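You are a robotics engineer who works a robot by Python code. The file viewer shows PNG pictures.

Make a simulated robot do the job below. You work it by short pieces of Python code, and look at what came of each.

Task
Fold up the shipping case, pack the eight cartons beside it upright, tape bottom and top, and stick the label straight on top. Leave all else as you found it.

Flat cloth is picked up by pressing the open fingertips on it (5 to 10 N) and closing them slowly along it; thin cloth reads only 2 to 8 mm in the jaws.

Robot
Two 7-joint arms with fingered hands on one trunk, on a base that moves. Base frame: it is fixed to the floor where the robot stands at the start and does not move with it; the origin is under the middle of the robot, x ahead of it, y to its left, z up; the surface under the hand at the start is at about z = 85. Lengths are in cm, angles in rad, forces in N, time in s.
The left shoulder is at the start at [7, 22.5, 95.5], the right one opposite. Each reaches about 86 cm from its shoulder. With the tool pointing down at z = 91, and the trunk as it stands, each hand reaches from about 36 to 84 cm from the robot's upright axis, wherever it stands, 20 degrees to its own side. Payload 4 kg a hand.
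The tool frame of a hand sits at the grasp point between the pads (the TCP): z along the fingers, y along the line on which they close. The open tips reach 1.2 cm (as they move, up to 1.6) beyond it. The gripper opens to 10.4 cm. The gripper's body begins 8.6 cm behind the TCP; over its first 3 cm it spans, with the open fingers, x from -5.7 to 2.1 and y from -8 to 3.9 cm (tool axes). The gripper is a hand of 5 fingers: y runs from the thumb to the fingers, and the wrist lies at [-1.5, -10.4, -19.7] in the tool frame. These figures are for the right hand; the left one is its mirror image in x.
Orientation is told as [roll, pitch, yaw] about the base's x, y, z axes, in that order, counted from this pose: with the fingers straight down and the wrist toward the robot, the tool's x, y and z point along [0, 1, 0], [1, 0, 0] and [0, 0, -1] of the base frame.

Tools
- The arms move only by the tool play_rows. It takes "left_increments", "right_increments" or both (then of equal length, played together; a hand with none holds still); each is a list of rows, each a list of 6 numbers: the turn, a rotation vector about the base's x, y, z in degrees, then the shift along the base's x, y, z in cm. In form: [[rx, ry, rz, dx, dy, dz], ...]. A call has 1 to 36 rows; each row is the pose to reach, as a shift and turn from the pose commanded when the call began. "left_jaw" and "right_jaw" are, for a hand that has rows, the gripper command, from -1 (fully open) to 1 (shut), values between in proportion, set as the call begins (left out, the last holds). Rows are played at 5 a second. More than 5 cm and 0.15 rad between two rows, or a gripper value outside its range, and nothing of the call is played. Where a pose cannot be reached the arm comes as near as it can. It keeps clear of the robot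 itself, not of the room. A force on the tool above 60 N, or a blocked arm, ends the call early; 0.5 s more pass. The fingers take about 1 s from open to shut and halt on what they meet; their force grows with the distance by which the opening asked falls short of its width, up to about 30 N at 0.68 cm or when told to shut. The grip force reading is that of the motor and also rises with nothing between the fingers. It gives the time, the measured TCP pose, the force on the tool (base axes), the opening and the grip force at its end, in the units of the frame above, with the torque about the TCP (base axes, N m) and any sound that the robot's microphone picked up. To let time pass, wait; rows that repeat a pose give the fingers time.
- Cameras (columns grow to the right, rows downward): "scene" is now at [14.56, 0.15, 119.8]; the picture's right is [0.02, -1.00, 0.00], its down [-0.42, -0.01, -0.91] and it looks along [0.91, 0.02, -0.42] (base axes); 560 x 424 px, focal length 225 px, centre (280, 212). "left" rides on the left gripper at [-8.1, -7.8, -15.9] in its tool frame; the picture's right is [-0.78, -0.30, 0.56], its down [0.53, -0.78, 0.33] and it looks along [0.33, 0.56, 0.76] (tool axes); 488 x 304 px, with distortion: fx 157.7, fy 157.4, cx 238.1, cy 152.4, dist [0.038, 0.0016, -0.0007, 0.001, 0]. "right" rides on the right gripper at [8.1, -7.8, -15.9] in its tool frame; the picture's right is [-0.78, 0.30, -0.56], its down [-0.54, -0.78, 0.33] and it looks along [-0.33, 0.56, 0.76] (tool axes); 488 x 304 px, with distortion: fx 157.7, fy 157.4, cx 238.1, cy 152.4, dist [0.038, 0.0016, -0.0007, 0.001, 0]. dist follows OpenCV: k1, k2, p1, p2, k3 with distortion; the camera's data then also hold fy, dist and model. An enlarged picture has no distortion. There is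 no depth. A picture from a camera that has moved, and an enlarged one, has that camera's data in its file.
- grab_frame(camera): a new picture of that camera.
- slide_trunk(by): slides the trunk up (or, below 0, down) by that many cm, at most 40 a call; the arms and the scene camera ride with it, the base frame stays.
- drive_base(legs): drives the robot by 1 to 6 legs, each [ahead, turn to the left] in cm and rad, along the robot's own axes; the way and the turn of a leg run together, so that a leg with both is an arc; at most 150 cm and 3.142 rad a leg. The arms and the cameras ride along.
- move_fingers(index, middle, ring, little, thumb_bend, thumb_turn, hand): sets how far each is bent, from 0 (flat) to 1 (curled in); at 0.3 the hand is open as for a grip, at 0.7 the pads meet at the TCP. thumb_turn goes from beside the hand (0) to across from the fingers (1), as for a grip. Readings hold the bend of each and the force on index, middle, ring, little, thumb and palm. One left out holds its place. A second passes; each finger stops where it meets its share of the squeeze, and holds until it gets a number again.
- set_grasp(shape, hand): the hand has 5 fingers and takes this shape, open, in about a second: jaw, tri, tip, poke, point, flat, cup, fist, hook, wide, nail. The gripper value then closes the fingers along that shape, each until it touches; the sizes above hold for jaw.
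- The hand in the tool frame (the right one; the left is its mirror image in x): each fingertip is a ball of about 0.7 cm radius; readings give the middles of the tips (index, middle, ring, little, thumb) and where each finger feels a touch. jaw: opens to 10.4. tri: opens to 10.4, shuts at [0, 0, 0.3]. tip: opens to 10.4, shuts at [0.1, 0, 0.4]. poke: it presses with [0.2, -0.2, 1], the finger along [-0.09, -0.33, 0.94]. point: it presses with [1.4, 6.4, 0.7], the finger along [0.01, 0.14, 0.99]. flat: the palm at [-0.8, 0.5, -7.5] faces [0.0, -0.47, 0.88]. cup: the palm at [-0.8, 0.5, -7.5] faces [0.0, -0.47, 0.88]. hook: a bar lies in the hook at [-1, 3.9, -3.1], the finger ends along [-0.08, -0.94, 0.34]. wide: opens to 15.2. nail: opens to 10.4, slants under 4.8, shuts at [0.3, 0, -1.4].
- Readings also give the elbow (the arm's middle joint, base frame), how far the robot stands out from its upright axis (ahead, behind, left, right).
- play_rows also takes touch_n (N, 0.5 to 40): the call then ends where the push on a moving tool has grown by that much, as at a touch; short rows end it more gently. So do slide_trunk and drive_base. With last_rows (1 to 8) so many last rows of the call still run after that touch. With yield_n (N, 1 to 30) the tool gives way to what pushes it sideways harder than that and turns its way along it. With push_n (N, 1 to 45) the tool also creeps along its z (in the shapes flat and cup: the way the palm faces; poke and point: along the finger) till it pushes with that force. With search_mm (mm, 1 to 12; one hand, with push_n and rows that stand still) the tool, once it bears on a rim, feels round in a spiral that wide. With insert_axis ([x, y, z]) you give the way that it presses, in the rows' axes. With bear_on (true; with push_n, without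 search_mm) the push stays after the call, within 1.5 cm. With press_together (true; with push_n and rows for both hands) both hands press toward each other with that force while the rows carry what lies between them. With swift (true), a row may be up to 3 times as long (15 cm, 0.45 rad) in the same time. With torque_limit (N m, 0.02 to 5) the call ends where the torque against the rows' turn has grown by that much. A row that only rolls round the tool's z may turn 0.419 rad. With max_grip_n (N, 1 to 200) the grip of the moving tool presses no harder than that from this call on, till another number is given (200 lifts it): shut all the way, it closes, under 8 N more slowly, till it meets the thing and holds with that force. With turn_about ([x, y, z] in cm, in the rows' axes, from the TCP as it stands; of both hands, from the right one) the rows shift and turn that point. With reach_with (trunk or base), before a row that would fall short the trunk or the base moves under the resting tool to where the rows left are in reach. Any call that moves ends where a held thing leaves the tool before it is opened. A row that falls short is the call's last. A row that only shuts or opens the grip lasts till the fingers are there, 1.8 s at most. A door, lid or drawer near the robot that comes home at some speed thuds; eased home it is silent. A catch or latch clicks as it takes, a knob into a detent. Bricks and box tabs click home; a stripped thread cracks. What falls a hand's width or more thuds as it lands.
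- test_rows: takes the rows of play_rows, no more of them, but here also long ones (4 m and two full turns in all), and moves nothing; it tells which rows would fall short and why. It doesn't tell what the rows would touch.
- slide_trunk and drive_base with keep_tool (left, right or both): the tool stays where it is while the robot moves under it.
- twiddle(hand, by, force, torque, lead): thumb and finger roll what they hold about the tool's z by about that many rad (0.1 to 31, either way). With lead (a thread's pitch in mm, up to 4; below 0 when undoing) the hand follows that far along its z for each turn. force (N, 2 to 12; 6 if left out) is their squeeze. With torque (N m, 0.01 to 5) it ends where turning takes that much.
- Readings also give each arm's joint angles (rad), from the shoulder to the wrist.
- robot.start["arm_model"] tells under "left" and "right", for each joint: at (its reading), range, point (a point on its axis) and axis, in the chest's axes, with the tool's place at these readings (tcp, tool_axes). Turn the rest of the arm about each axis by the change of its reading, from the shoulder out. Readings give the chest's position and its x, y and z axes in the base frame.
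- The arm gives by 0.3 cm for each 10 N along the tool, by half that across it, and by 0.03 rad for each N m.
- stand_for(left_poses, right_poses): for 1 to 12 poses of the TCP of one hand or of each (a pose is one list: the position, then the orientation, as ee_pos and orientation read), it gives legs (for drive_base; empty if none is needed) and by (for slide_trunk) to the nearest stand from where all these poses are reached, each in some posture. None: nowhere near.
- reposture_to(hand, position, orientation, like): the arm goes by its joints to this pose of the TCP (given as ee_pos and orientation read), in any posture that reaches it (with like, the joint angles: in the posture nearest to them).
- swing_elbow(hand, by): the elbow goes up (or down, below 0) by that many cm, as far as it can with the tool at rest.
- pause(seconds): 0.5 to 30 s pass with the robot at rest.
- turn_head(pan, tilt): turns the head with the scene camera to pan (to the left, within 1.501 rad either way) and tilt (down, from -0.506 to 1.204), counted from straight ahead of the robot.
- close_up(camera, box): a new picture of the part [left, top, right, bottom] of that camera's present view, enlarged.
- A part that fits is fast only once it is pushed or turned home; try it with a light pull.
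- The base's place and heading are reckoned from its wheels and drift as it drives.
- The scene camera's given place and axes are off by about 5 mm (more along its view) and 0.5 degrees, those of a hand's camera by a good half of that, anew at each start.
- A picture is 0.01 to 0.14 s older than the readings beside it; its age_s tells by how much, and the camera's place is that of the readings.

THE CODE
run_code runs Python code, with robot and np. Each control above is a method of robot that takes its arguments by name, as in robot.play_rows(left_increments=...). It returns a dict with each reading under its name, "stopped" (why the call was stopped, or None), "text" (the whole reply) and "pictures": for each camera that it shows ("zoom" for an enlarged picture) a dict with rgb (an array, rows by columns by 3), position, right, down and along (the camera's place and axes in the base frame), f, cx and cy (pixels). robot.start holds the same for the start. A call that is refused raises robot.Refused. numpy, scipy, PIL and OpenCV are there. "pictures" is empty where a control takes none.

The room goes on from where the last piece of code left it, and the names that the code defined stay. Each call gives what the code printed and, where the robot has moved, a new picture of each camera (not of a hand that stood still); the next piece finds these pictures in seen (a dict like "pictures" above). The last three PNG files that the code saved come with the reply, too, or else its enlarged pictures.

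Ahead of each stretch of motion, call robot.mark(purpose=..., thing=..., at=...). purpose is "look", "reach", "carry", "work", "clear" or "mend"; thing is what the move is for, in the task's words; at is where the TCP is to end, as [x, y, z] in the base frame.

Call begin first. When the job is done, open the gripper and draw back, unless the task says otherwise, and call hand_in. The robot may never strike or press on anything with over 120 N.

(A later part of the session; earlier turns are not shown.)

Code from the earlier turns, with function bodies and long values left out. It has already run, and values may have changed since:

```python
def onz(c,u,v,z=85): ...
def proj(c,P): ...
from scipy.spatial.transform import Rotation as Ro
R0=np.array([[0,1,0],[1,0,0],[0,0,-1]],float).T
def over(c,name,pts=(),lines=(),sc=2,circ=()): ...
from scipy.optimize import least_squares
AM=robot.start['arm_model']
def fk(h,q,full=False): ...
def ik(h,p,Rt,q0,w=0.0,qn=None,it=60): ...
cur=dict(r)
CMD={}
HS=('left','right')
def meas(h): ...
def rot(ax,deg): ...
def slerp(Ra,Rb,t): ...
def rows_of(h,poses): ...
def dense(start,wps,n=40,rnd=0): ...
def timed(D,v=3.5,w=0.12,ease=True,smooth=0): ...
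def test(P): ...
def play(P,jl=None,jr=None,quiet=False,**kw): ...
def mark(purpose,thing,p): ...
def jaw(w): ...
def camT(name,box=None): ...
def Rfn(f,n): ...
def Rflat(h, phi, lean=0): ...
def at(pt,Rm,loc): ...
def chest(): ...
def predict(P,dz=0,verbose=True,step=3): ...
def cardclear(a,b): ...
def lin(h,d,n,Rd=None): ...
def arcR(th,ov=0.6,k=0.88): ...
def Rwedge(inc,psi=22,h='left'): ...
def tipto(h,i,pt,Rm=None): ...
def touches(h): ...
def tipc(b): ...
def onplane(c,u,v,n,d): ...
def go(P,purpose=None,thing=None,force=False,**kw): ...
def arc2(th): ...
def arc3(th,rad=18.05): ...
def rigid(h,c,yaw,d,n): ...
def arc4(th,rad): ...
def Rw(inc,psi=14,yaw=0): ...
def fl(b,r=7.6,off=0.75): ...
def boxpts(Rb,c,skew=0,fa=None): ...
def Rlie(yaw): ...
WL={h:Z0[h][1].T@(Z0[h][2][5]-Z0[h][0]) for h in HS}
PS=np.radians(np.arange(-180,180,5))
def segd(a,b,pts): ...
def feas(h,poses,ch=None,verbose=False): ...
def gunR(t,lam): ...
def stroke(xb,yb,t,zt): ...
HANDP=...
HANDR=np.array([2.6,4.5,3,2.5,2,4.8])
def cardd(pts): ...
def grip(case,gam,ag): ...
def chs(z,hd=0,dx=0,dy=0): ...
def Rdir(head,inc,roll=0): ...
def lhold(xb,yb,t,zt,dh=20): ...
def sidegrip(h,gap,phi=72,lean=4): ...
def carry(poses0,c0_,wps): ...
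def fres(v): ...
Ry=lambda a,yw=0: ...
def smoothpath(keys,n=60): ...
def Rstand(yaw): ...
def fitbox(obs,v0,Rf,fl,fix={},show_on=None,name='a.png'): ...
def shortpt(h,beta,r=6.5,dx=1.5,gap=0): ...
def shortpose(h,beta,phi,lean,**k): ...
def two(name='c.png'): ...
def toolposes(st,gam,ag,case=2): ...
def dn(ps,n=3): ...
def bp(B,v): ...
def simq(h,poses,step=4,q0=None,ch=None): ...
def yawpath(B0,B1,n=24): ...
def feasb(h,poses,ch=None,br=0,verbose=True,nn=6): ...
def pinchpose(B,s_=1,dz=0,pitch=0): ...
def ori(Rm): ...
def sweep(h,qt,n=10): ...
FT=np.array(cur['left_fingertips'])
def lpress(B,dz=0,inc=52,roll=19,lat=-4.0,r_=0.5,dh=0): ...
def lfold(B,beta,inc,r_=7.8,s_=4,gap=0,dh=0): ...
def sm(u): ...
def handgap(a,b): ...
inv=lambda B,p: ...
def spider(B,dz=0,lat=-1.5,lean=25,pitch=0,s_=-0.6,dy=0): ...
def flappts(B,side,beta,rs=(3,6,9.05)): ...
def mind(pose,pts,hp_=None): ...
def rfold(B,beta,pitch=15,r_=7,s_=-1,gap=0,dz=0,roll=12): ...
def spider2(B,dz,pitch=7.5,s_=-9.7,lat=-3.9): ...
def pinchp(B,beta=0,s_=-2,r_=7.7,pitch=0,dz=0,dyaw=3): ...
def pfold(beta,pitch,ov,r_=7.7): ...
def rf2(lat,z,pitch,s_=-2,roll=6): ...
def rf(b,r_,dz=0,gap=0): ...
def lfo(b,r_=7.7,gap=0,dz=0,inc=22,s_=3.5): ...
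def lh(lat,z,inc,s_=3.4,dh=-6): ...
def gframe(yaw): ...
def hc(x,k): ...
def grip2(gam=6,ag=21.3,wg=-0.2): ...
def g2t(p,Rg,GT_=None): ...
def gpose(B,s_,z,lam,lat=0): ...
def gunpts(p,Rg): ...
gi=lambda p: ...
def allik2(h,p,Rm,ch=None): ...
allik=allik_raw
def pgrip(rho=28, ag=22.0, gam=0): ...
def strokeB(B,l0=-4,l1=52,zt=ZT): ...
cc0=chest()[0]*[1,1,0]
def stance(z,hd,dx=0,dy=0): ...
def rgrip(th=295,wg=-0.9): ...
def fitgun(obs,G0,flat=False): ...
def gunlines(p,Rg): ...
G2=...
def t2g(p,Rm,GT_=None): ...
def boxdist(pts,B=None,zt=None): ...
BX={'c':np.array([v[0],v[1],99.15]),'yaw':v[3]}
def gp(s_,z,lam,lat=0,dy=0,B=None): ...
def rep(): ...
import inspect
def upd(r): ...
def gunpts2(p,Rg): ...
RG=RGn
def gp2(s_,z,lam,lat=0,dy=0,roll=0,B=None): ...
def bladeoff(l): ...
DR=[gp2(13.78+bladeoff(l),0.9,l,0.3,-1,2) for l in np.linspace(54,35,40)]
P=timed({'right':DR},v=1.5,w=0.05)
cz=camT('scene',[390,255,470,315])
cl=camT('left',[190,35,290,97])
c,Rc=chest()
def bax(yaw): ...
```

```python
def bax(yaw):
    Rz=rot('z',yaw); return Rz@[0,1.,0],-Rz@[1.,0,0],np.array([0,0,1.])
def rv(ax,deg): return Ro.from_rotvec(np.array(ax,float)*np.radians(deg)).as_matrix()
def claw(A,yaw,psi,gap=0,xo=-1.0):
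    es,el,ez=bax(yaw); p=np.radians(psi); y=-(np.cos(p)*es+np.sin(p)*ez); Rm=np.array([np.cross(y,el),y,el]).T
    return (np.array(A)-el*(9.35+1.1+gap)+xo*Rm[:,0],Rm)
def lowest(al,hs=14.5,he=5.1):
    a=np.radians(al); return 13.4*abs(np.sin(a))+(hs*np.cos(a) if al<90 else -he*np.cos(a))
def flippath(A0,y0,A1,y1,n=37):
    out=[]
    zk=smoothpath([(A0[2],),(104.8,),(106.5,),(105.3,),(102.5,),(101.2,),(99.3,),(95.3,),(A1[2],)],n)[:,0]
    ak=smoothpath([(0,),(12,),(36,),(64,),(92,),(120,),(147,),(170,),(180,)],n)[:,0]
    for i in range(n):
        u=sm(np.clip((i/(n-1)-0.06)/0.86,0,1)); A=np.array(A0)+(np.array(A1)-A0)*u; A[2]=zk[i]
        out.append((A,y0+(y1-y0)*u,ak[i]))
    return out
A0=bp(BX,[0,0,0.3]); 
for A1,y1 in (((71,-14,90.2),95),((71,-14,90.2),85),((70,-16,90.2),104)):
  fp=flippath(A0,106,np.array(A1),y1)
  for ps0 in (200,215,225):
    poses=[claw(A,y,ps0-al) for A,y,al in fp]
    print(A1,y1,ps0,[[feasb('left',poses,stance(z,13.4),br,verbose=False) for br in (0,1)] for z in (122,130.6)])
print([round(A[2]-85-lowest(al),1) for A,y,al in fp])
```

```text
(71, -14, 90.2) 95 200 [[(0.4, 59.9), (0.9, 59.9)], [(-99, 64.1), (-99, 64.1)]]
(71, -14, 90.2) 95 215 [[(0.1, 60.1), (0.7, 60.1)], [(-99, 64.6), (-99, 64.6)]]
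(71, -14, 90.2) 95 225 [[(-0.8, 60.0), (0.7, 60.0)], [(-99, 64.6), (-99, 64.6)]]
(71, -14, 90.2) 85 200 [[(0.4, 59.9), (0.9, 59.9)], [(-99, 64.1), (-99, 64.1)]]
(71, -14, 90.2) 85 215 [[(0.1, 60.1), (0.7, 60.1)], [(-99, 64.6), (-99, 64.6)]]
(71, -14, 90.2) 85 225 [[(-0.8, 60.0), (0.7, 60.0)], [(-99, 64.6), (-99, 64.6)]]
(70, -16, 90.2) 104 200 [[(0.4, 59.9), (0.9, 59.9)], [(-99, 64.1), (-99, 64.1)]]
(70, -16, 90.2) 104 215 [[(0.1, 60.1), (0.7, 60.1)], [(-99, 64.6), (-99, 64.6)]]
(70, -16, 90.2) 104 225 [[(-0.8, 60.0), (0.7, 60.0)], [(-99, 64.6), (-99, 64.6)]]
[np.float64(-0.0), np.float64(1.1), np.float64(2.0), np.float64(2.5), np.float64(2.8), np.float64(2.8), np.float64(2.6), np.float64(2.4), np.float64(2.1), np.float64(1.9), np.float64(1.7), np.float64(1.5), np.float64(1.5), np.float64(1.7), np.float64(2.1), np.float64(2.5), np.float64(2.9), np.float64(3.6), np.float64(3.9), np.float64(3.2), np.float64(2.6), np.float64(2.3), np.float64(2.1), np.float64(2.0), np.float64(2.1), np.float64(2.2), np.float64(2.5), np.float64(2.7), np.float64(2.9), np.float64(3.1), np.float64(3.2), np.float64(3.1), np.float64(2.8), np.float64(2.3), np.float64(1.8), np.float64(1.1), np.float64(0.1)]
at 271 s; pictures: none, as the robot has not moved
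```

```python
fp=flippath(A0,106,np.array((71,-14,90.2)),95)
poses=[claw(A,y,212-al) for A,y,al in fp]
ch=stance(124,13.4)
for br in (0,1):
    print(feasb('left',poses,ch,br,nn=7))
for i in (0,6,12,18,24,30,36):
    o,d=allik('left',*poses[i],ch)
    for br in (0,1):
        Q,mg,cl_,El=o[br]; sc=np.minimum(np.minimum(mg*20,cl_),8); k=sc.argmax(); print(i,br,'d%.1f'%d,'mg%.2f cl%.1f'%(mg[k],cl_[k]),Q[k],El[k],poses[i][0]+poses[i][1]@WL['left'])
```

```text
br 0 sw 10 [ 1.16 -0.05 -1.94  0.75 -2.72 -1.44  2.98] [ 45.16  13.   110.14]
  br 0 sw 15 [ 1.37  0.05 -1.95  0.98 -2.8  -1.3   2.83] [ 46.78  16.75 116.7 ]
  br 0 sw 45 [ 1.71  0.01 -2.38  1.08 -2.63 -1.26  2.26] [ 47.6   16.15 126.99]
  br 0 sw 50 [ 1.81  0.1  -2.47  1.23 -2.76 -0.96  1.71] [ 46.38  19.08 130.23]
  br 0 sw 50 [ 1.86  0.24 -2.51  1.43 -2.65 -0.58  0.97] [ 44.43  23.33 131.57]
  br 0 sw 50 [ 1.74  0.32 -2.55  1.49 -1.89 -0.49 -0.38] [ 43.83  25.9  127.81]
  br 0 sw 50 [ 1.52  0.29 -2.56  1.33 -1.65 -0.67 -0.91] [ 44.33  25.11 120.7 ]
(-0.7, 61.1)
  br 1 sw 10 [ 1.16 -0.05 -1.94  0.75  0.42  1.44 -0.16] [ 45.16  13.   110.14]
  br 1 sw 10 [ 1.33  0.06 -1.87  0.98  0.25  1.29 -0.27] [ 46.43  17.07 115.64]
  br 1 sw 5 [ 1.4   0.17 -1.74  1.08 -0.21  1.21 -0.5 ] [ 45.93  20.64 118.13]
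  br 1 sw 5 [ 1.43  0.32 -1.72  1.23 -0.57  1.01 -0.88] [ 44.07  25.15 119.07]
  br 1 sw 5 [ 1.41  0.5  -1.72  1.43 -0.84  0.68 -1.28] [ 40.76  30.05 118.8 ]
  br 1 sw 0 [ 1.2   0.61 -1.63  1.49 -0.89  0.34 -1.93] [ 36.92  32.35 113.62]
  br 1 sw -20 [ 0.79  0.53 -1.23  1.33 -0.9   0.38 -2.5 ] [ 32.77  29.05 103.78]
(-0.7, 61.1)
0 0 d61.1 mg0.02 cl-0.7 [ 1.16 -0.05 -1.94  0.75 -2.72 -1.44  2.98] [ 45.16  13.   110.14] [67.51 -1.68 94.33]
0 1 d61.1 mg0.35 cl-0.7 [ 1.16 -0.05 -1.94  0.75  0.42  1.44 -0.16] [ 45.16  13.   110.14] [67.51 -1.68 94.33]
6 0 d58.3 mg0.22 cl3.0 [ 1.54 -0.06 -2.34  0.98 -2.38 -1.41  2.64] [ 48.04  13.8  121.51] [ 69.05  -0.56 103.69]
6 1 d58.3 mg0.22 cl3.0 [ 1.54 -0.06 -2.34  0.98  0.76  1.41 -0.5 ] [ 48.04  13.8  121.51] [ 69.05  -0.56 103.69]
12 0 d57.0 mg0.20 cl4.3 [ 1.27  0.18 -1.49  1.08  2.66 -1.25  2.78] [ 45.    20.58 114.4 ] [ 70.23   2.93 110.31]
12 1 d57.0 mg0.42 cl7.1 [ 1.6   0.09 -2.15  1.08  0.24  1.21 -0.75] [ 47.15  18.56 124.03] [ 70.23   2.93 110.31]
18 0 d54.5 mg0.39 cl7.8 [ 1.37  0.33 -1.64  1.23  2.47 -1.04  2.31] [ 43.75  25.23 117.63] [ 68.42   7.28 111.79]
18 1 d54.5 mg0.72 cl8.1 [ 1.43  0.32 -1.72  1.23 -0.57  1.01 -0.88] [ 44.07  25.15 119.07] [ 68.42   7.28 111.79]
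24 0 d51.0 mg0.85 cl8.3 [ 1.04  0.45 -1.15  1.43  1.77 -1.    2.07] [ 38.3   28.19 109.22] [ 64.55  11.68 110.97]
24 1 d51.0 mg0.85 cl8.3 [ 1.04  0.45 -1.15  1.43 -1.38  1.   -1.07] [ 38.3   28.19 109.22] [ 64.55  11.68 110.97]
30 0 d49.8 mg0.95 cl6.4 [ 0.86  0.55 -1.11  1.49  1.7  -0.62  1.47] [ 33.79  30.09 105.8 ] [ 60.8   14.82 104.27]
30 1 d49.8 mg0.95 cl6.4 [ 0.86  0.55 -1.11  1.49 -1.44  0.62 -1.67] [ 33.79  30.09 105.8 ] [ 60.8   14.82 104.27]
36 0 d52.8 mg0.44 cl7.1 [ 1.32  0.47 -2.13  1.33 -2.13 -0.41 -0.74] [ 40.34  29.43 115.45] [59.29 15.26 95.32]
36 1 d52.8 mg0.44 cl7.1 [ 1.32  0.47 -2.13  1.33  1.01  0.41  2.4 ] [ 40.34  29.43 115.45] [59.29 15.26 95.32]
at 271 s; pictures: none, as the robot has not moved
```

```python
def Rpack(yaw,th=0,ro=0): return rot('z',yaw-90)@rot('y',th)@rot('x',-ro)@R0
def best(h,p,Rm,ch):
    o,d=allik(h,p,Rm,ch)
    if o is None: return (-99,round(float(d),1))
    out=[]
    for br in (0,1):
        Q,mg,cl_,El=o[br]; sc=np.minimum(np.minimum(mg*20,cl_),8); out.append((round(float(sc.max()),1),int((sc>1.5).sum())*5))
    return out,round(float(d),1)
for zt in (128,136):
  ch=stance(zt,13.4)
  for yaw in (60,80,100):
    for Xc,Yc in ((69,-12),(73,-12)):
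        B={'c':np.array([Xc,Yc,90.3]),'yaw':yaw}
        print(zt,yaw,Xc,[best('left',bp(B,[s_,la,-1.9]),Rpack(yaw,th,ro),ch) for s_,la,th,ro in ((-7.5,4.5,0,12),(-7.5,-3.6,0,0),(7.7,4.5,10,12),(7.7,-3.6,10,0))])
```

```text
128 60 69 [([(3.9, 35), (3.9, 35)], 58.8), ([(4.8, 45), (4.8, 45)], 59.3), ([(3.4, 35), (3.4, 35)], 47.5), ([(4.3, 50), (4.3, 50)], 48.3)]
128 60 73 [([(1.9, 15), (0.5, 0)], 62.4), ([(2.2, 25), (0.1, 0)], 63.0), ([(4.9, 45), (4.9, 45)], 51.1), ([(5.9, 70), (5.9, 70)], 52.0)]
128 80 69 [([(3.9, 35), (3.9, 35)], 58.5), ([(5.3, 45), (5.3, 45)], 57.6), ([(2.4, 30), (2.4, 30)], 47.3), ([(3.0, 35), (3.0, 35)], 46.4)]
128 80 73 [([(1.9, 15), (1.9, 15)], 62.0), ([(3.6, 35), (3.6, 35)], 61.2), ([(4.6, 40), (4.6, 40)], 50.7), ([(4.8, 45), (4.8, 45)], 49.9)]
128 100 69 [([(3.6, 35), (3.6, 35)], 58.5), ([(5.3, 45), (5.3, 45)], 56.3), ([(2.2, 30), (2.2, 30)], 49.2), ([(2.0, 25), (2.0, 25)], 46.7)]
128 100 73 [([(1.8, 10), (1.8, 10)], 62.0), ([(4.1, 35), (4.1, 35)], 59.9), ([(3.9, 40), (3.9, 40)], 52.4), ([(4.4, 40), (4.4, 40)], 50.0)]
136 60 69 [([(2.7, 35), (1.0, 0)], 62.1), ([(3.6, 45), (1.4, 0)], 62.5), ([(3.5, 30), (3.5, 30)], 51.3), ([(4.4, 45), (4.4, 45)], 51.9)]
136 60 73 [(-99, 65.4), (-99, 65.9), ([(5.0, 45), (5.0, 45)], 54.6), ([(6.0, 60), (6.0, 60)], 55.3)]
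136 80 69 [([(2.7, 35), (2.7, 35)], 61.8), ([(4.5, 45), (4.5, 45)], 60.8), ([(2.5, 20), (2.5, 20)], 51.1), ([(3.0, 30), (3.0, 30)], 50.1)]
136 80 73 [(-99, 65.1), (-99, 64.3), ([(4.3, 35), (4.3, 35)], 54.2), ([(4.9, 45), (4.9, 45)], 53.3)]
136 100 69 [([(2.6, 30), (2.6, 30)], 61.8), ([(4.7, 40), (4.7, 40)], 59.6), ([(2.2, 20), (2.2, 20)], 52.8), ([(2.0, 20), (2.0, 20)], 50.4)]
136 100 73 [(-99, 65.1), ([(2.7, 40), (2.7, 40)], 63.0), ([(3.7, 40), (3.7, 40)], 55.8), ([(4.2, 45), (4.2, 45)], 53.5)]
at 271 s; pictures: none, as the robot has not moved
```

```python
def win(h,p,Rm,ch):
    o,d=allik(h,p,Rm,ch)
    if o is None: return None
    Q,mg,cl_,El=o[0]; mg=np.maximum(mg,o[1][1]); ok=(cl_>1.5)&(mg>0.25)
    return (int(np.degrees(PS[ok]).min().round()),int(np.degrees(PS[ok]).max().round())) if ok.any() else ()
for zt in (124,132):
  ch=stance(zt,13.4)
  for yaw,Xc,Yc in ((0,70,-10),(0,66,-8),(30,70,-10),(30,67,-8),(60,70,-9),(80,71,-7),(100,71,-6),(100,73,-6)):
        B={'c':np.array([Xc,Yc,90.3]),'yaw':yaw}
        print(zt,yaw,Xc,Yc,[win('left',bp(B,[s_,la,-1.9]),Rpack(yaw,th,ro),ch) for s_,la,th,ro in ((-7.5,4.5,0,12),(-7.5,-3.6,0,0),(7.7,4.5,10,12),(7.7,-3.6,10,0),(1.5,4.5,0,12),(1.5,-3.6,0,0))])
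```

```text
124 0 70 -10 [(), None, (-50, 40), (-15, 40), (-35, 35), (20, 40)]
124 0 66 -8 [(10, 40), (20, 35), (-50, 35), (-55, 40), (-55, 35), (-45, 40)]
124 30 70 -10 [(20, 30), (), (-50, 35), (-55, 35), (-40, 35), (-45, 35)]
124 30 67 -8 [(10, 40), (5, 40), (-50, 35), (-65, 35), (-50, 35), (-55, 35)]
124 60 70 -9 [(20, 35), (5, 40), (20, 35), (-40, 35), (15, 35), (-40, 35)]
124 80 71 -7 [(15, 40), (-10, 40), (25, 35), (10, 35), (20, 35), (-30, 35)]
124 100 71 -6 [(15, 40), (-20, 40), (25, 40), (25, 35), (25, 40), (20, 35)]
124 100 73 -6 [(20, 35), (-10, 40), (20, 40), (20, 40), (20, 40), (15, 35)]
132 0 70 -10 [(), None, (-25, 35), None, (-5, 35), None]
132 0 66 -8 [(10, 35), (), (-50, 35), (-40, 35), (-30, 35), (-20, 35)]
132 30 70 -10 [(), None, (-30, 35), (-40, 35), (-10, 35), (-20, 35)]
132 30 67 -8 [(10, 35), (5, 35), (-40, 30), (-55, 35), (-25, 30), (-40, 35)]
132 60 70 -9 [(10, 20), (5, 30), (15, 30), (-15, 30), (15, 30), (-10, 35)]
132 80 71 -7 [(10, 25), (0, 35), (20, 30), (10, 30), (15, 30), (5, 30)]
132 100 71 -6 [(10, 30), (-5, 35), (15, 30), (20, 30), (15, 30), (15, 30)]
132 100 73 -6 [(), (0, 35), (15, 30), (15, 30), (15, 30), (10, 30)]
at 271 s; pictures: none, as the robot has not moved
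```

```python
k1=camT('scene',[120,190,300,360]); over(k1,'a.png')
k2=camT('scene',[130,260,230,355]); over(k2,'b.png')
k3=camT('scene',[215,255,455,424]); over(k3,'c.png')
```

```text
at 271 s; pictures: a.png, b.png, c.png
```

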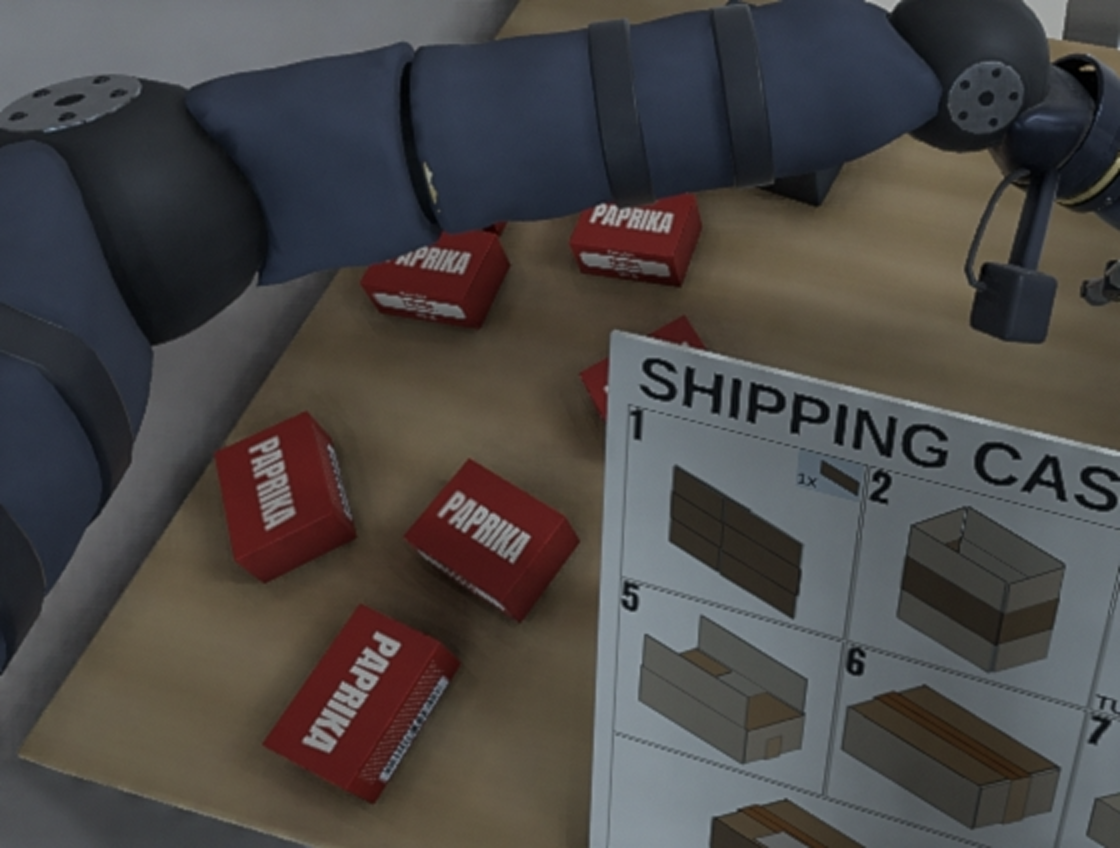

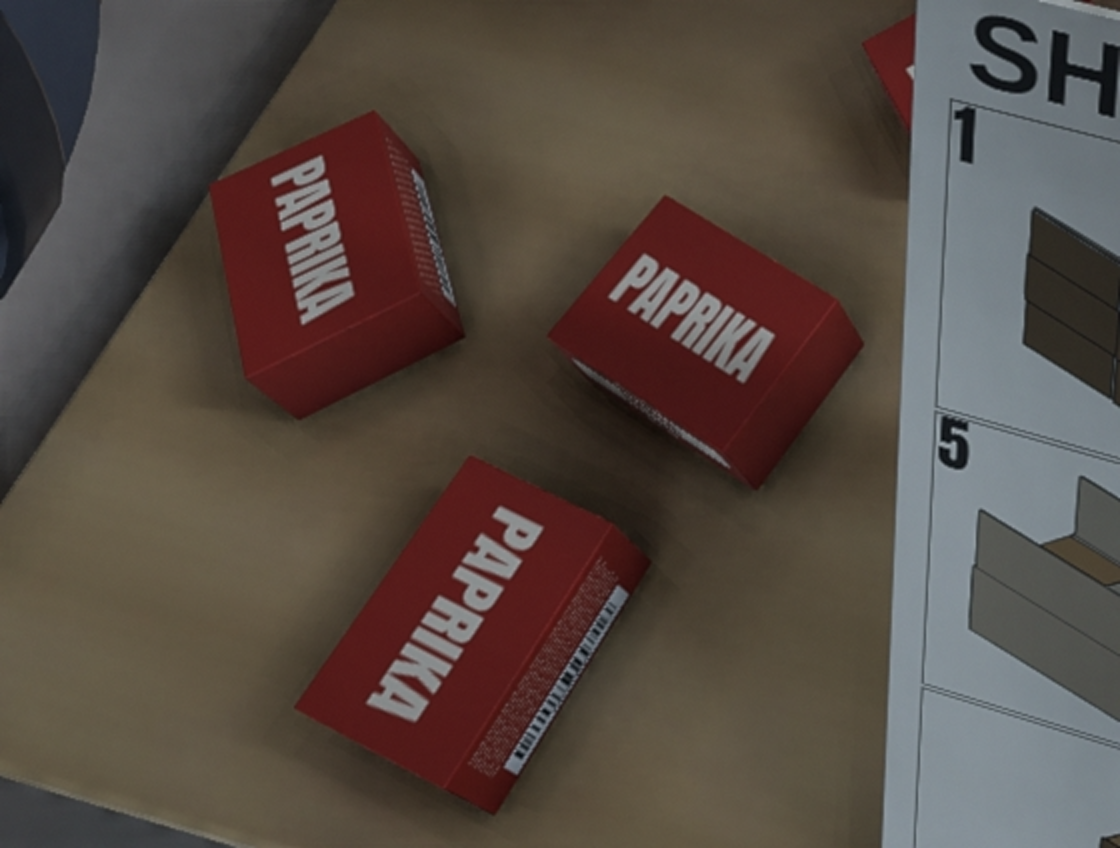

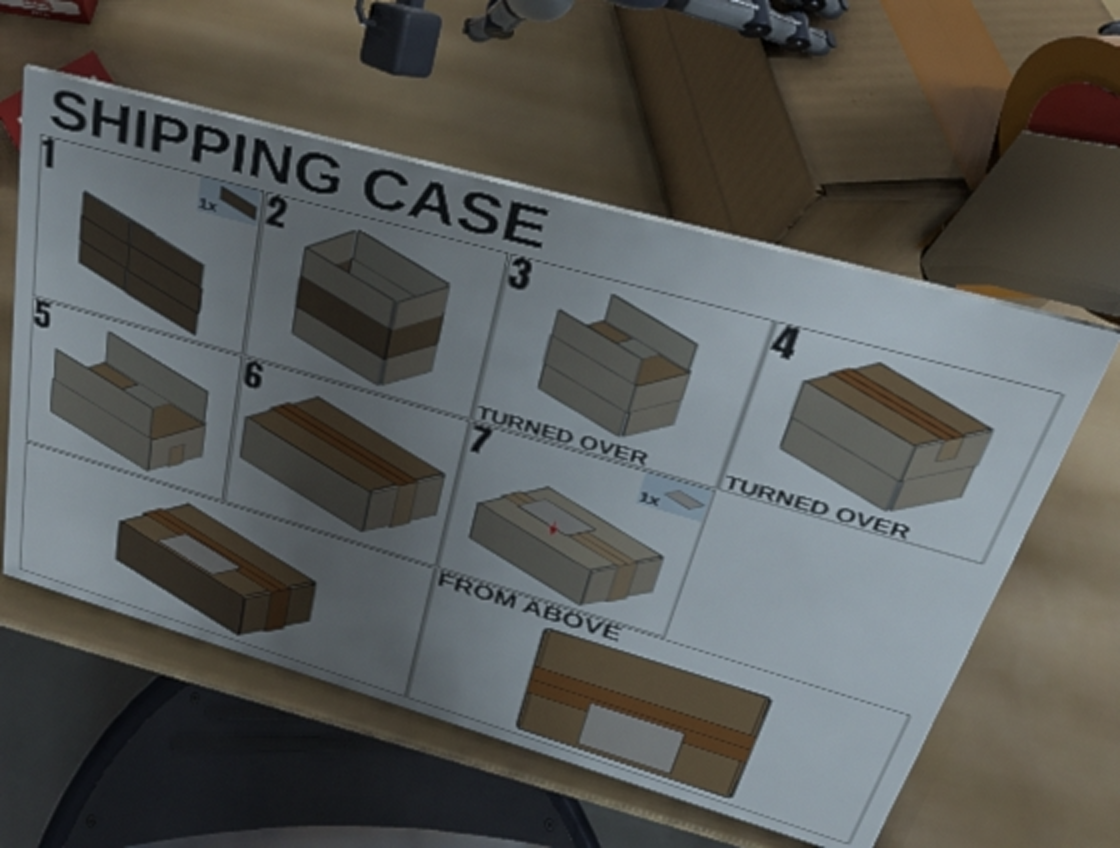

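```python
def cpt(x,y,a,i,j,k,dim,z0=85):
    return np.array([x,y,z0])+rot('z',a)@np.array([i*dim[0]/2,j*dim[1]/2,k*dim[2]])
def clines(x,y,a,dim,z0=85):
    cs_=[(1,1),(1,-1),(-1,-1),(-1,1)]; L2=[]
    for n in range(4):
        p,q=cs_[n],cs_[(n+1)%4]
        L2+=[(cpt(x,y,a,*p,1,dim,z0),cpt(x,y,a,*q,1,dim,z0)),(cpt(x,y,a,*p,0,dim,z0),cpt(x,y,a,*p,1,dim,z0))]
    return L2
# (i along length, j to its left, k top)
ob=[[((1,1,1),(210,184)),((1,-1,1),(375,111)),((-1,-1,1),(425,294)),((-1,1,1),(247,375)),((-1,1,0),(300,419)),((-1,-1,0),(465,336))],
    [((1,1,1),(548,335)),((1,-1,1),(665,196)),((-1,-1,1),(838,301)),((-1,1,1),(727,453)),((-1,1,0),(756,490)),((-1,-1,0),(863,344))],
    [((1,1,1),(471,456)),((1,-1,1),(612,523)),((-1,-1,1),(446,790)),((-1,1,1),(294,707)),((-1,-1,0),(495,814)),((1,-1,0),(651,564))]]
f=lambda x:np.concatenate([proj(k2,cpt(*x[3*n:3*n+3],*ijk,x[9:12]))-np.array(uv)/2 for n in range(3) for ijk,uv in ob[n]])
so=least_squares(f,[45,32,45,45,20,70,35,22,0,7.6,5.1,3.8]); print(so.x,np.abs(so.fun).max())
for uv in ((440,255),(632,218),(650,362),(470,215)): print(onz(k1,uv[0]/2,uv[1]/2,88.8))
print(onz(k1,362/2,285/2,88.8),onz(k1,462/2,295/2,88.8),onz(k1,570/2,242/2,88.8),onz(k1,676/2,254/2,88.8),onz(k1,581/2,375/2,88.8),onz(k1,684/2,317/2,88.8))
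print('dispenser corner',onz(k1,818/2,205/2,85))
```

```text
[44.09 32.05 44.5  44.64 19.   75.31 35.39 21.42 -8.07  7.18  5.16  3.65] 1.527618085128097
[60.32 30.57 88.8 ]
[66.13 19.41 88.8 ]
[56.29 14.   88.8 ]
[63.75 30.24 88.8 ]
[57.01 34.31 88.8 ] [57.88 27.62 88.8 ] [63.32 22.65 88.8 ] [64.11 15.41 88.8 ] [54.46 17.74 88.8 ] [59.76 13.14 88.8 ]
dispenser corner [72.8   8.54 85.  ]
at 271 s; pictures: none, as the robot has not moved
```

```python
CD=np.array([7.2,5.16,3.65])
CARD=np.array([[45.8+0.8*t-15*u,-34.75+42.05*t,111.8-26.8*u] for t in np.linspace(0,1,43) for u in (0,)]+[[45.8+0.8*t-15*u,-34.75+42.05*t,111.8-26.8*u] for t in (0,1) for u in np.linspace(0,1,30)]+[[45.8+0.8*t-15*u,-34.75+42.05*t,111.8-26.8*u] for t in np.linspace(0,1,9) for u in np.linspace(0,1,7)])
def ikc(h,p,Rt,q,m=0.3):
    rg0=AM[h]['range']; rg=np.array(rg0,float); q=np.array(q,float)
    lo=np.minimum(rg[:,0]+m,q); hi=np.maximum(rg[:,1]-m,q); lo[3]=rg[3,0]
    AM[h]['range']=np.c_[lo,hi]
    try: o=ik(h,p,Rt,q)
    finally: AM[h]['range']=rg0
    if o[1]>0.05 or o[2]>0.005: o=ik(h,p,Rt,o[0])
    return o
def armcl(J):
    ua=cardclear(J[1],J[3])-5.8
    ts=np.linspace(0,1,13); pts=J[3]+(J[5]-J[3])*ts[:,None]; fa=(cardd(pts)-(5.4-1.0*ts)).min()
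    return min(ua,fa), 43.7-max(J[3][1]+6.2,J[5][1]+5.4)
def simc(h,poses,q0=None,ch=None,step=0):
    c,Rc=ch or chest(); q=np.array(cur[h+'_joint angles'] if q0 is None else q0,float); mc=mw=mh=99; me=0
    for i,(p,Rm) in enumerate(poses):
        q,e,er,J=ikc(h,Rc.T@(p-c),Rc.T@Rm,q); J=J@Rc.T+c; a,b=armcl(J)
        hp_=HANDP[h]@Rm.T+p; hc_=(cardd(hp_)-HANDR).min(); b=min(b,43.7-(hp_[:,1]+HANDR).max())
        mc=min(mc,a);mw=min(mw,b);mh=min(mh,hc_);me=max(me,e+20*er)
        if step and (i%step==step-1 or i==len(poses)-1): print(h[0],i,'e%.1f'%(e+20*er),'el',J[3],'wr',J[5],'card %.1f wall %.1f hand %.1f'%(a,b,hc_),q)
    return q,(round(float(mc),1),round(float(mw),1),round(float(mh),1),round(float(me),1))
def fam(h,p,Rm,ch=None,br=0,m=0.3):
    ch=ch or chest(); o,d=allik(h,p,Rm,ch)
    if o is None: return []
    Q,mg,_,El=o[br]; out=[]
    for k in np.where(mg>m)[0]:
        J=fk(h,Q[k],True)[2]@ch[1].T+ch[0]; out.append((int(round(np.degrees(PS[k]))),*armcl(J),Q[k]))
    return out
def win(h,p,Rm,ch,cm=2):
    f_=[x for br in (0,1) for x in fam(h,p,Rm,ch,br) if x[1]>cm and x[2]>1]
    return (min(x[0] for x in f_),max(x[0] for x in f_),round(float(max(x[1] for x in f_)),1)) if f_ else ()
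for zt in (124,130.6):
  ch=stance(zt,13.4)
  for yaw,Xc,Yc in ((75,72,-8),(75,75,-7),(85,73,-6.5),(85,76,-6.5),(100,76,-7)):
        B={'c':np.array([Xc,Yc,90.45]),'yaw':yaw}
        print(zt,yaw,Xc,Yc,[win('left',bp(B,[s_,la,-1.3]),Rpack(yaw,th,ro),ch) for s_,la,th,ro in ((-7.6,5.6,-8,12),(-7.6,-2.7,-8,0),(7.8,5.6,7,12),(7.8,-2.7,7,0),(0,5.6,0,12),(0,-2.7,0,0))])
```

```text
124 75 72 -8 [(15, 30, 3.8), (-5, 35, 5.3), (25, 35, 3.1), (10, 35, 3.8), (10, 35, 4.9), (-25, 35, 5.5)]
124 75 75 -7 [(20, 20, 2.2), (0, 35, 5.0), (10, 35, 4.5), (-30, 35, 5.3), (5, 35, 5.4), (-35, 35, 6.4)]
124 85 73 -6.5 [(15, 30, 3.8), (-15, 35, 5.4), (20, 35, 3.5), (15, 35, 3.8), (10, 35, 5.0), (-20, 35, 5.5)]
124 85 76 -6.5 [(), (5, 35, 4.8), (15, 35, 4.9), (-5, 35, 5.2), (5, 35, 5.4), (-25, 35, 6.2)]
124 100 76 -7 [(), (10, 35, 4.7), (15, 35, 5.1), (10, 35, 5.1), (15, 25, 3.9), (0, 35, 5.8)]
130.6 75 72 -8 [(15, 15, 2.5), (5, 30, 5.3), (20, 30, 3.3), (10, 30, 4.0), (10, 30, 5.1), (-5, 30, 5.7)]
130.6 75 75 -7 [(), (5, 25, 4.3), (10, 30, 4.7), (-10, 30, 5.6), (5, 30, 5.7), (-15, 30, 6.5)]
130.6 85 73 -6.5 [(15, 15, 2.6), (0, 30, 5.4), (15, 30, 3.7), (10, 30, 4.0), (10, 30, 5.3), (-5, 30, 5.7)]
130.6 85 76 -6.5 [(), (5, 20, 3.6), (10, 30, 5.1), (0, 30, 5.4), (5, 30, 5.7), (-10, 30, 6.4)]
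130.6 100 76 -7 [(), (10, 15, 3.0), (10, 25, 4.8), (5, 30, 5.3), (10, 10, 2.7), (0, 30, 6.2)]
at 271 s; pictures: none, as the robot has not moved
```

```python
def win(h,p,Rm,ch,cm=2,m=0.4):
    f_=[x for br in (0,1) for x in fam(h,p,Rm,ch,br,m) if x[1]>cm and x[2]>1]
    return (min(x[0] for x in f_),max(x[0] for x in f_),round(float(max(x[1] for x in f_)),1)) if f_ else ()
for zt,hd,dx in ((126,13.4,0),(126,0,0),(132,0,0),(126,-10,0),(126,13.4,4)):
  ch=stance(zt,hd,dx,dx*0.24)
  for yaw,Xc,Yc in ((75,73,-8),(75,76,-7.5),(90,76,-6.5),(90,78,-6.5)):
        B={'c':np.array([Xc,Yc,90.45]),'yaw':yaw}
        print(zt,hd,dx,'|',yaw,Xc,Yc,[win('left',bp(B,[s_,la,-1.3]),Rpack(yaw,th,ro),ch) for s_,la,th,ro in ((-7.6,5.6,-8,12),(-7.6,-2.7,-8,0),(7.8,5.6,7,12),(7.8,-2.7,7,0),(0,5.6,0,12),(0,-2.7,0,0))])
```

```text
126 13.4 0 | 75 73 -8 [(), (0, 20, 3.9), (20, 25, 3.0), (5, 25, 3.8), (10, 25, 4.2), (-15, 25, 5.2)]
126 13.4 0 | 75 76 -7.5 [(), (), (5, 25, 4.1), (-20, 25, 5.3), (5, 20, 4.0), (-20, 25, 5.9)]
126 13.4 0 | 90 76 -6.5 [(), (5, 5, 2.2), (15, 25, 4.1), (5, 25, 4.4), (10, 15, 3.1), (-10, 25, 5.4)]
126 13.4 0 | 90 78 -6.5 [(), (), (10, 25, 4.6), (-5, 25, 5.1), (), (-10, 25, 5.5)]
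126 0 0 | 75 73 -8 [(-30, 25, 7.3), (-45, 25, 8.3), (0, 20, 4.3), (-30, 20, 4.9), (-35, 25, 6.9), (-50, 25, 7.6)]
126 0 0 | 75 76 -7.5 [(-15, 25, 6.7), (-35, 25, 8.2), (-30, 25, 6.3), (-45, 25, 7.1), (-40, 25, 7.9), (-50, 25, 8.8)]
126 0 0 | 90 76 -6.5 [(-15, 25, 6.6), (-40, 25, 8.5), (-10, 25, 6.4), (-30, 25, 6.2), (-35, 25, 7.7), (-45, 25, 8.2)]
126 0 0 | 90 78 -6.5 [(0, 25, 5.7), (-35, 25, 7.7), (-20, 25, 7.2), (-40, 25, 7.3), (-35, 25, 8.1), (-50, 25, 8.8)]
132 0 0 | 75 73 -8 [(-10, 25, 7.8), (-25, 25, 8.6), (0, 20, 4.7), (-10, 20, 5.2), (-10, 20, 6.8), (-30, 25, 8.0)]
132 0 0 | 75 76 -7.5 [(-10, 25, 7.8), (-25, 25, 8.8), (-10, 20, 6.2), (-30, 20, 7.0), (-20, 25, 8.4), (-35, 25, 9.2)]
132 0 0 | 90 76 -6.5 [(-10, 25, 7.8), (-25, 25, 8.8), (-5, 20, 6.3), (-15, 20, 6.2), (-15, 25, 8.3), (-25, 25, 8.7)]
132 0 0 | 90 78 -6.5 [(-5, 25, 7.1), (-25, 25, 8.6), (-10, 20, 7.2), (-20, 20, 7.2), (-15, 25, 8.7), (-30, 25, 9.2)]
126 -10 0 | 75 73 -8 [(-35, 25, 8.2), (-45, 25, 9.6), (-15, 20, 5.4), (-40, 20, 5.7), (-45, 20, 8.0), (-55, 20, 8.5)]
126 -10 0 | 75 76 -7.5 [(-25, 25, 7.7), (-40, 25, 8.9), (-45, 20, 7.0), (-55, 20, 7.7), (-45, 25, 9.7), (-55, 25, 10.4)]
126 -10 0 | 90 76 -6.5 [(-20, 25, 7.6), (-45, 25, 9.2), (-35, 20, 7.2), (-40, 20, 6.8), (-40, 25, 9.4), (-55, 25, 9.7)]
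126 -10 0 | 90 78 -6.5 [(-15, 25, 7.1), (-35, 25, 8.7), (-45, 20, 8.2), (-50, 20, 7.9), (-35, 25, 9.1), (-50, 25, 10.5)]
126 13.4 4 | 75 73 -8 [(-25, 10, 4.8), (-45, 25, 7.6), (0, 25, 4.5), (-30, 25, 5.1), (-30, 25, 6.4), (-45, 25, 7.3)]
126 13.4 4 | 75 76 -7.5 [(), (-40, 20, 7.3), (-30, 25, 6.0), (-50, 25, 6.9), (-35, 25, 7.2), (-50, 25, 8.4)]
126 13.4 4 | 90 76 -6.5 [(), (-45, 25, 7.7), (-5, 25, 5.9), (-25, 25, 5.9), (-25, 20, 6.4), (-45, 25, 7.7)]
126 13.4 4 | 90 78 -6.5 [(), (-35, 15, 6.4), (-15, 25, 6.7), (-40, 25, 6.9), (-25, 15, 6.1), (-45, 25, 8.3)]
at 271 s; pictures: none, as the robot has not moved
```

```python
BX['yaw']=106.0
def piv(A,yaw,head,inc,gap=0):
    es,el,ez=bax(yaw); return at(np.array(A)-el*(9.35+0.7+gap),Rdir(head,inc),FT[1])
# gun path
G0=t2g(*CMD['right'],RG); GD=(np.array([73.6,-59.0,87.7]),gframe(187.0)); print(GD[1],G2[1])
es,el,ez=bax(BX['yaw']); p0,Rr0=CMD['right']; pe,Re=g2t(*GD,RG); print(p0,pe)
keysP=[p0,p0+1.3*es+0.8*el+[0,0,0.6],(51.5,-43,115),(54,-50,115),(59.5,-55,108),(62.3,-54.6,98.5),pe+[0,0,2.0]]
keysU=[0,0.01,0.18,0.52,0.85,0.99,1]
Pp=smoothpath(keysP,70); U=smoothpath([(u,) for u in keysU],70)[:,0]
DR=[(p,slerp(Rr0,Re,u)) for p,u in zip(Pp,U)]
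for i in range(0,70,5):
    g=t2g(*DR[i],RG); pts=gunpts2(*g); hp_=HANDP['right']@DR[i][1].T+DR[i][0]; tp=np.array(cur['right_fingertips'])@DR[i][1].T+DR[i][0]
    print(i,'box %.1f card %.1f low %.1f handbox %.1f tipsbox %.1f'%(boxdist(pts).min(),cardd(pts).min(),pts[:,2].min(),(boxdist(hp_)-HANDR).min(),boxdist(tp).min()),'Ymin %.1f'%min(pts[:,1].min(),(hp_[:,1]-HANDR).min()),'Xmin %.1f'%pts[:,0].min())
print(simc('right',DR,step=10))
pl,Rl=CMD['left']; A0=bp(BX,[0,0,0])
DL=dense(CMD['left'],[(pl+[0,0,2.5],Rl),lh(-11.5,7.5,30,s_=1.5,dh=-8),piv(A0,106,-80,42,2.0)],n=20)
print(simc('left',DL,step=10))
```

```text
[[-0.99 -0.12  0.  ]
 [-0.12  0.99  0.  ]
 [ 0.    0.    1.  ]] [[-1.  -0.1  0. ]
 [-0.1  1.   0. ]
 [ 0.   0.   1. ]]
[ 52.85 -38.86 111.71] [ 62.73 -54.51  89.01]
0 box 0.5 card 1.7 low 100.0 handbox 1.4 tipsbox 3.3 Ymin -59.9 Xmin 38.8
5 box 1.1 card 1.8 low 100.1 handbox 1.5 tipsbox 3.4 Ymin -60.3 Xmin 38.2
10 box 1.7 card 2.4 low 100.5 handbox 2.0 tipsbox 3.8 Ymin -60.9 Xmin 37.7
15 box 2.0 card 3.2 low 101.3 handbox 3.2 tipsbox 4.8 Ymin -61.8 Xmin 37.1
20 box 1.9 card 5.1 low 102.5 handbox 5.5 tipsbox 6.9 Ymin -63.3 Xmin 35.9
25 box 1.7 card 7.8 low 102.9 handbox 7.3 tipsbox 8.1 Ymin -65.1 Xmin 34.8
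30 box 2.1 card 9.8 low 103.3 handbox 9.9 tipsbox 9.2 Ymin -67.5 Xmin 34.5
35 box 5.8 card 11.6 low 104.5 handbox 12.7 tipsbox 10.0 Ymin -69.0 Xmin 35.0
40 box 5.9 card 14.4 low 104.0 handbox 13.5 tipsbox 9.2 Ymin -69.5 Xmin 37.0
45 box 3.5 card 18.4 low 102.0 handbox 12.1 tipsbox 6.9 Ymin -69.1 Xmin 39.7
50 box 3.8 card 20.3 low 99.4 handbox 9.2 tipsbox 5.1 Ymin -67.5 Xmin 41.5
55 box 4.3 card 22.2 low 96.1 handbox 6.7 tipsbox 5.1 Ymin -66.2 Xmin 43.0
60 box 4.4 card 23.8 low 92.6 handbox 6.1 tipsbox 5.1 Ymin -65.8 Xmin 43.5
65 box 4.4 card 24.5 low 89.4 handbox 6.1 tipsbox 5.1 Ymin -65.6 Xmin 43.7
r 9 e0.0 el [ 16.37 -56.83 108.52] wr [ 47.04 -61.4  110.47] card 20.7 wall 85.7 hand 8.8 [-0.63  0.6   0.74  1.92  2.39 -1.29  0.04]
r 19 e0.0 el [ 17.73 -58.86 110.22] wr [ 48.04 -63.75 115.  ] card 20.8 wall 87.9 hand 11.2 [-0.64  0.69  0.84  1.91  2.39 -1.37  0.02]
r 29 e0.0 el [ 22.02 -62.25 113.62] wr [ 51.42 -67.66 122.1 ] card 20.6 wall 92.1 hand 16.5 [-0.59  0.88  0.95  1.8   2.3  -1.57 -0.2 ]
r 39 e0.0 el [ 26.58 -64.65 117.87] wr [ 55.5  -69.21 128.29] card 20.4 wall 95.3 hand 22.6 [-0.53  1.08  0.95  1.67  2.08 -1.69 -0.6 ]
r 49 e0.0 el [ 27.66 -64.86 118.48] wr [ 58.05 -66.48 124.68] card 20.3 wall 95.2 hand 23.3 [-0.51  1.12  0.77  1.67  1.83 -1.51 -0.98]
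r 59 e0.0 el [ 27.75 -64.26 117.09] wr [ 58.81 -63.97 117.4 ] card 20.1 wall 93.9 hand 21.0 [-0.47  1.09  0.53  1.65  1.69 -1.29 -1.15]
r 69 e0.0 el [ 28.23 -63.19 115.  ] wr [ 59.04 -63.71 111.06] card 19.5 wall 93.7 hand 21.3 [-0.38  1.04  0.34  1.55  1.65 -1.18 -1.25]
(array([-0.38,  1.04,  0.34,  1.55,  1.65, -1.18, -1.25]), (19.5, 84.9, 8.4, 0.0))
l 9 e0.0 el [ 43.82  22.47 119.71] wr [ 59.36  -4.36 117.72] card 3.8 wall 15.0 hand 2.3 [ 1.22  0.24 -1.53  1.58  1.6  -0.72 -0.5 ]
l 19 e0.0 el [ 44.01  22.61 120.38] wr [ 59.36  -4.36 118.97] card 4.7 wall 14.9 hand 3.1 [ 1.24  0.25 -1.52  1.6   1.6  -0.73 -0.48]
l 29 e0.0 el [ 44.31  23.74 123.04] wr [ 59.64  -3.26 121.98] card 7.4 wall 13.8 hand 5.3 [ 1.33  0.28 -1.54  1.63  1.62 -0.84 -0.42]
l 39 e0.0 el [ 44.43  24.65 125.7 ] wr [ 59.98  -2.23 124.9 ] card 10.2 wall 12.8 hand 7.7 [ 1.41  0.3  -1.55  1.65  1.64 -0.97 -0.39]
l 49 e0.0 el [ 45.17  23.25 126.03] wr [ 60.58  -3.62 123.65] card 9.8 wall 14.3 hand 6.7 [ 1.43  0.26 -1.61  1.6   1.61 -1.01 -0.36]
l 59 e0.0 el [ 45.95  21.35 125.91] wr [ 61.27  -5.35 121.75] card 9.0 wall 16.1 hand 5.5 [ 1.43  0.19 -1.66  1.53  1.57 -1.05 -0.33]
l 60 e0.0 el [ 46.02  21.15 125.89] wr [ 61.34  -5.53 121.54] card 8.9 wall 16.3 hand 5.4 [ 1.43  0.19 -1.67  1.52  1.56 -1.05 -0.32]
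(array([ 1.43,  0.19, -1.67,  1.52,  1.56, -1.05, -0.32]), (3.1, 12.8, 1.8, 0.0))
at 271 s; pictures: none, as the robot has not moved
```

```python
keysP=[p0,p0+1.5*es+0.8*el+[0,0,0.8],(51.0,-42.3,116.5),(54,-47.2,117.5),(59.5,-53,110),(62.4,-54.5,99.5),pe+[0,0,2.0]]
keysU=[0,0.01,0.2,0.58,0.88,0.99,1]
Pp=smoothpath(keysP,70); U=smoothpath([(u,) for u in keysU],70)[:,0]
DR=[(p,slerp(Rr0,Re,u)) for p,u in zip(Pp,U)]
print([round(float(boxdist(gunpts2(*t2g(*x,RG))).min()),1) for x in DR[::4]])
print([round(float(boxdist(np.array(cur['right_fingertips'])@x[1].T+x[0]).min()),1) for x in DR[::4]])
print(min((x[0]+x[1]@WL['right'])[1] for x in DR), simc('right',DR)[1])
KL=dense(CMD['left'],[(pl+[0,0,2.3],Rl),lh(-11.8,7.2,28,s_=1.5,dh=-7),piv(A0,106,-80,35,2.0)],n=23)
DL=KL
print(len(DL),simc('left',DL)[1],[round(float(boxdist([x[0]+x[1]@FT[1]])[0]),1) for x in DL[::4]])
P=timed({'right':DR,'left':DL},v=3.0,w=0.1,smooth=0.8); print(len(P['right']))
if min(boxdist(gunpts2(*t2g(*x,RG))).min() for x in DR[8:])>1.2:
    r=go(P,'carry','tape gun back to its place')
    cz=camT('scene',[425,245,555,400]); over(cz,'b.png',lines=gunlines(*t2g(*meas('right'),RG)))
```

```text
[0.5, 1.1, 1.6, 2.0, 2.3, 2.1, 2.0, 1.1, 3.5, 7.0, 6.9, 4.3, 2.3, 3.4, 4.2, 4.3, 4.4, 4.4]
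[3.3, 3.4, 3.7, 4.2, 5.8, 8.1, 9.7, 11.1, 12.0, 12.2, 10.5, 7.8, 5.4, 4.4, 4.9, 5.0, 5.1, 5.1]
-65.43417242583023 (19.7, 84.9, 8.4, 0.0)
70 (3.1, 11.9, 1.8, 0.0) [-0.7, -0.3, 0.1, 0.5, 0.9, 1.3, 1.6, 1.6, 1.7, 1.7, 1.9, 2.6, 2.7, 2.5, 2.5, 2.6, 2.6, 2.7]
24
at 271 s; pictures: none, as the robot has not moved
```

```python
keysP=[p0,p0+1.5*es+0.8*el+[0,0,0.8],(50.2,-42.5,117.0),(53.2,-47.6,118.3),(59.2,-53.4,110.5),(62.4,-54.5,99.5),pe+[0,0,2.0]]
Pp=smoothpath(keysP,70)
DR=[(p,slerp(Rr0,Re,u)) for p,u in zip(Pp,U)]
cl_=[round(float(boxdist(gunpts2(*t2g(*x,RG))).min()),1) for x in DR]; print(cl_[::3], min(cardd(gunpts2(*t2g(*x,RG))).min() for x in DR))
P=timed({'right':DR,'left':DL},v=3.0,w=0.1,smooth=0.8); print(len(P['right']))
if min(cl_[8:])>1.5:
    r=go(P,'carry','tape gun back to its place')
    cz=camT('scene',[425,245,555,400]); over(cz,'b.png',lines=gunlines(*t2g(*meas('right'),RG)))
```

```text
[0.5, 0.9, 1.2, 1.6, 2.0, 2.5, 2.8, 2.9, 2.9, 2.3, 2.4, 5.1, 7.7, 7.8, 6.5, 4.2, 2.6, 3.3, 3.9, 4.3, 4.3, 4.4, 4.4, 4.4] 1.6581286505710378
24
at 271 s; pictures: none, as the robot has not moved
```

```python
r=go(P,'carry','tape gun back to its place')
cz=camT('scene',[425,245,555,400]); over(cz,'b.png',lines=gunlines(*t2g(*meas('right'),RG)))
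cg=camT('scene',[335,180,505,320]); over(cg,'a.png')
```

```text
r p [ 62.64 -54.41  90.81] err [-0.09  0.1  -0.2 ] 0.1deg F [ 0.05  1.   -4.4 ] w 10.06 ff [19.1, 13.9, 2.8, 0.1, 33.2, 0.1] el [ 28.22 -63.72 116.14] q [-0.422, 1.075, 0.325, 1.557, 1.691, -1.133, -1.255]
l p [ 60.91 -10.92  98.35] err [ 0.1   0.18 -0.21] 0.6deg F [-0.3   0.05  0.  ] w 15.67 ff [0.0, 0.1, 0.0, 0.0, 0.0, 0.1] el [ 44.88  23.37 123.87] q [1.372, 0.257, -1.656, 1.548, 1.573, -0.946, -0.393]
at 277 s; pictures: scene, right, left, b.png, a.png
```

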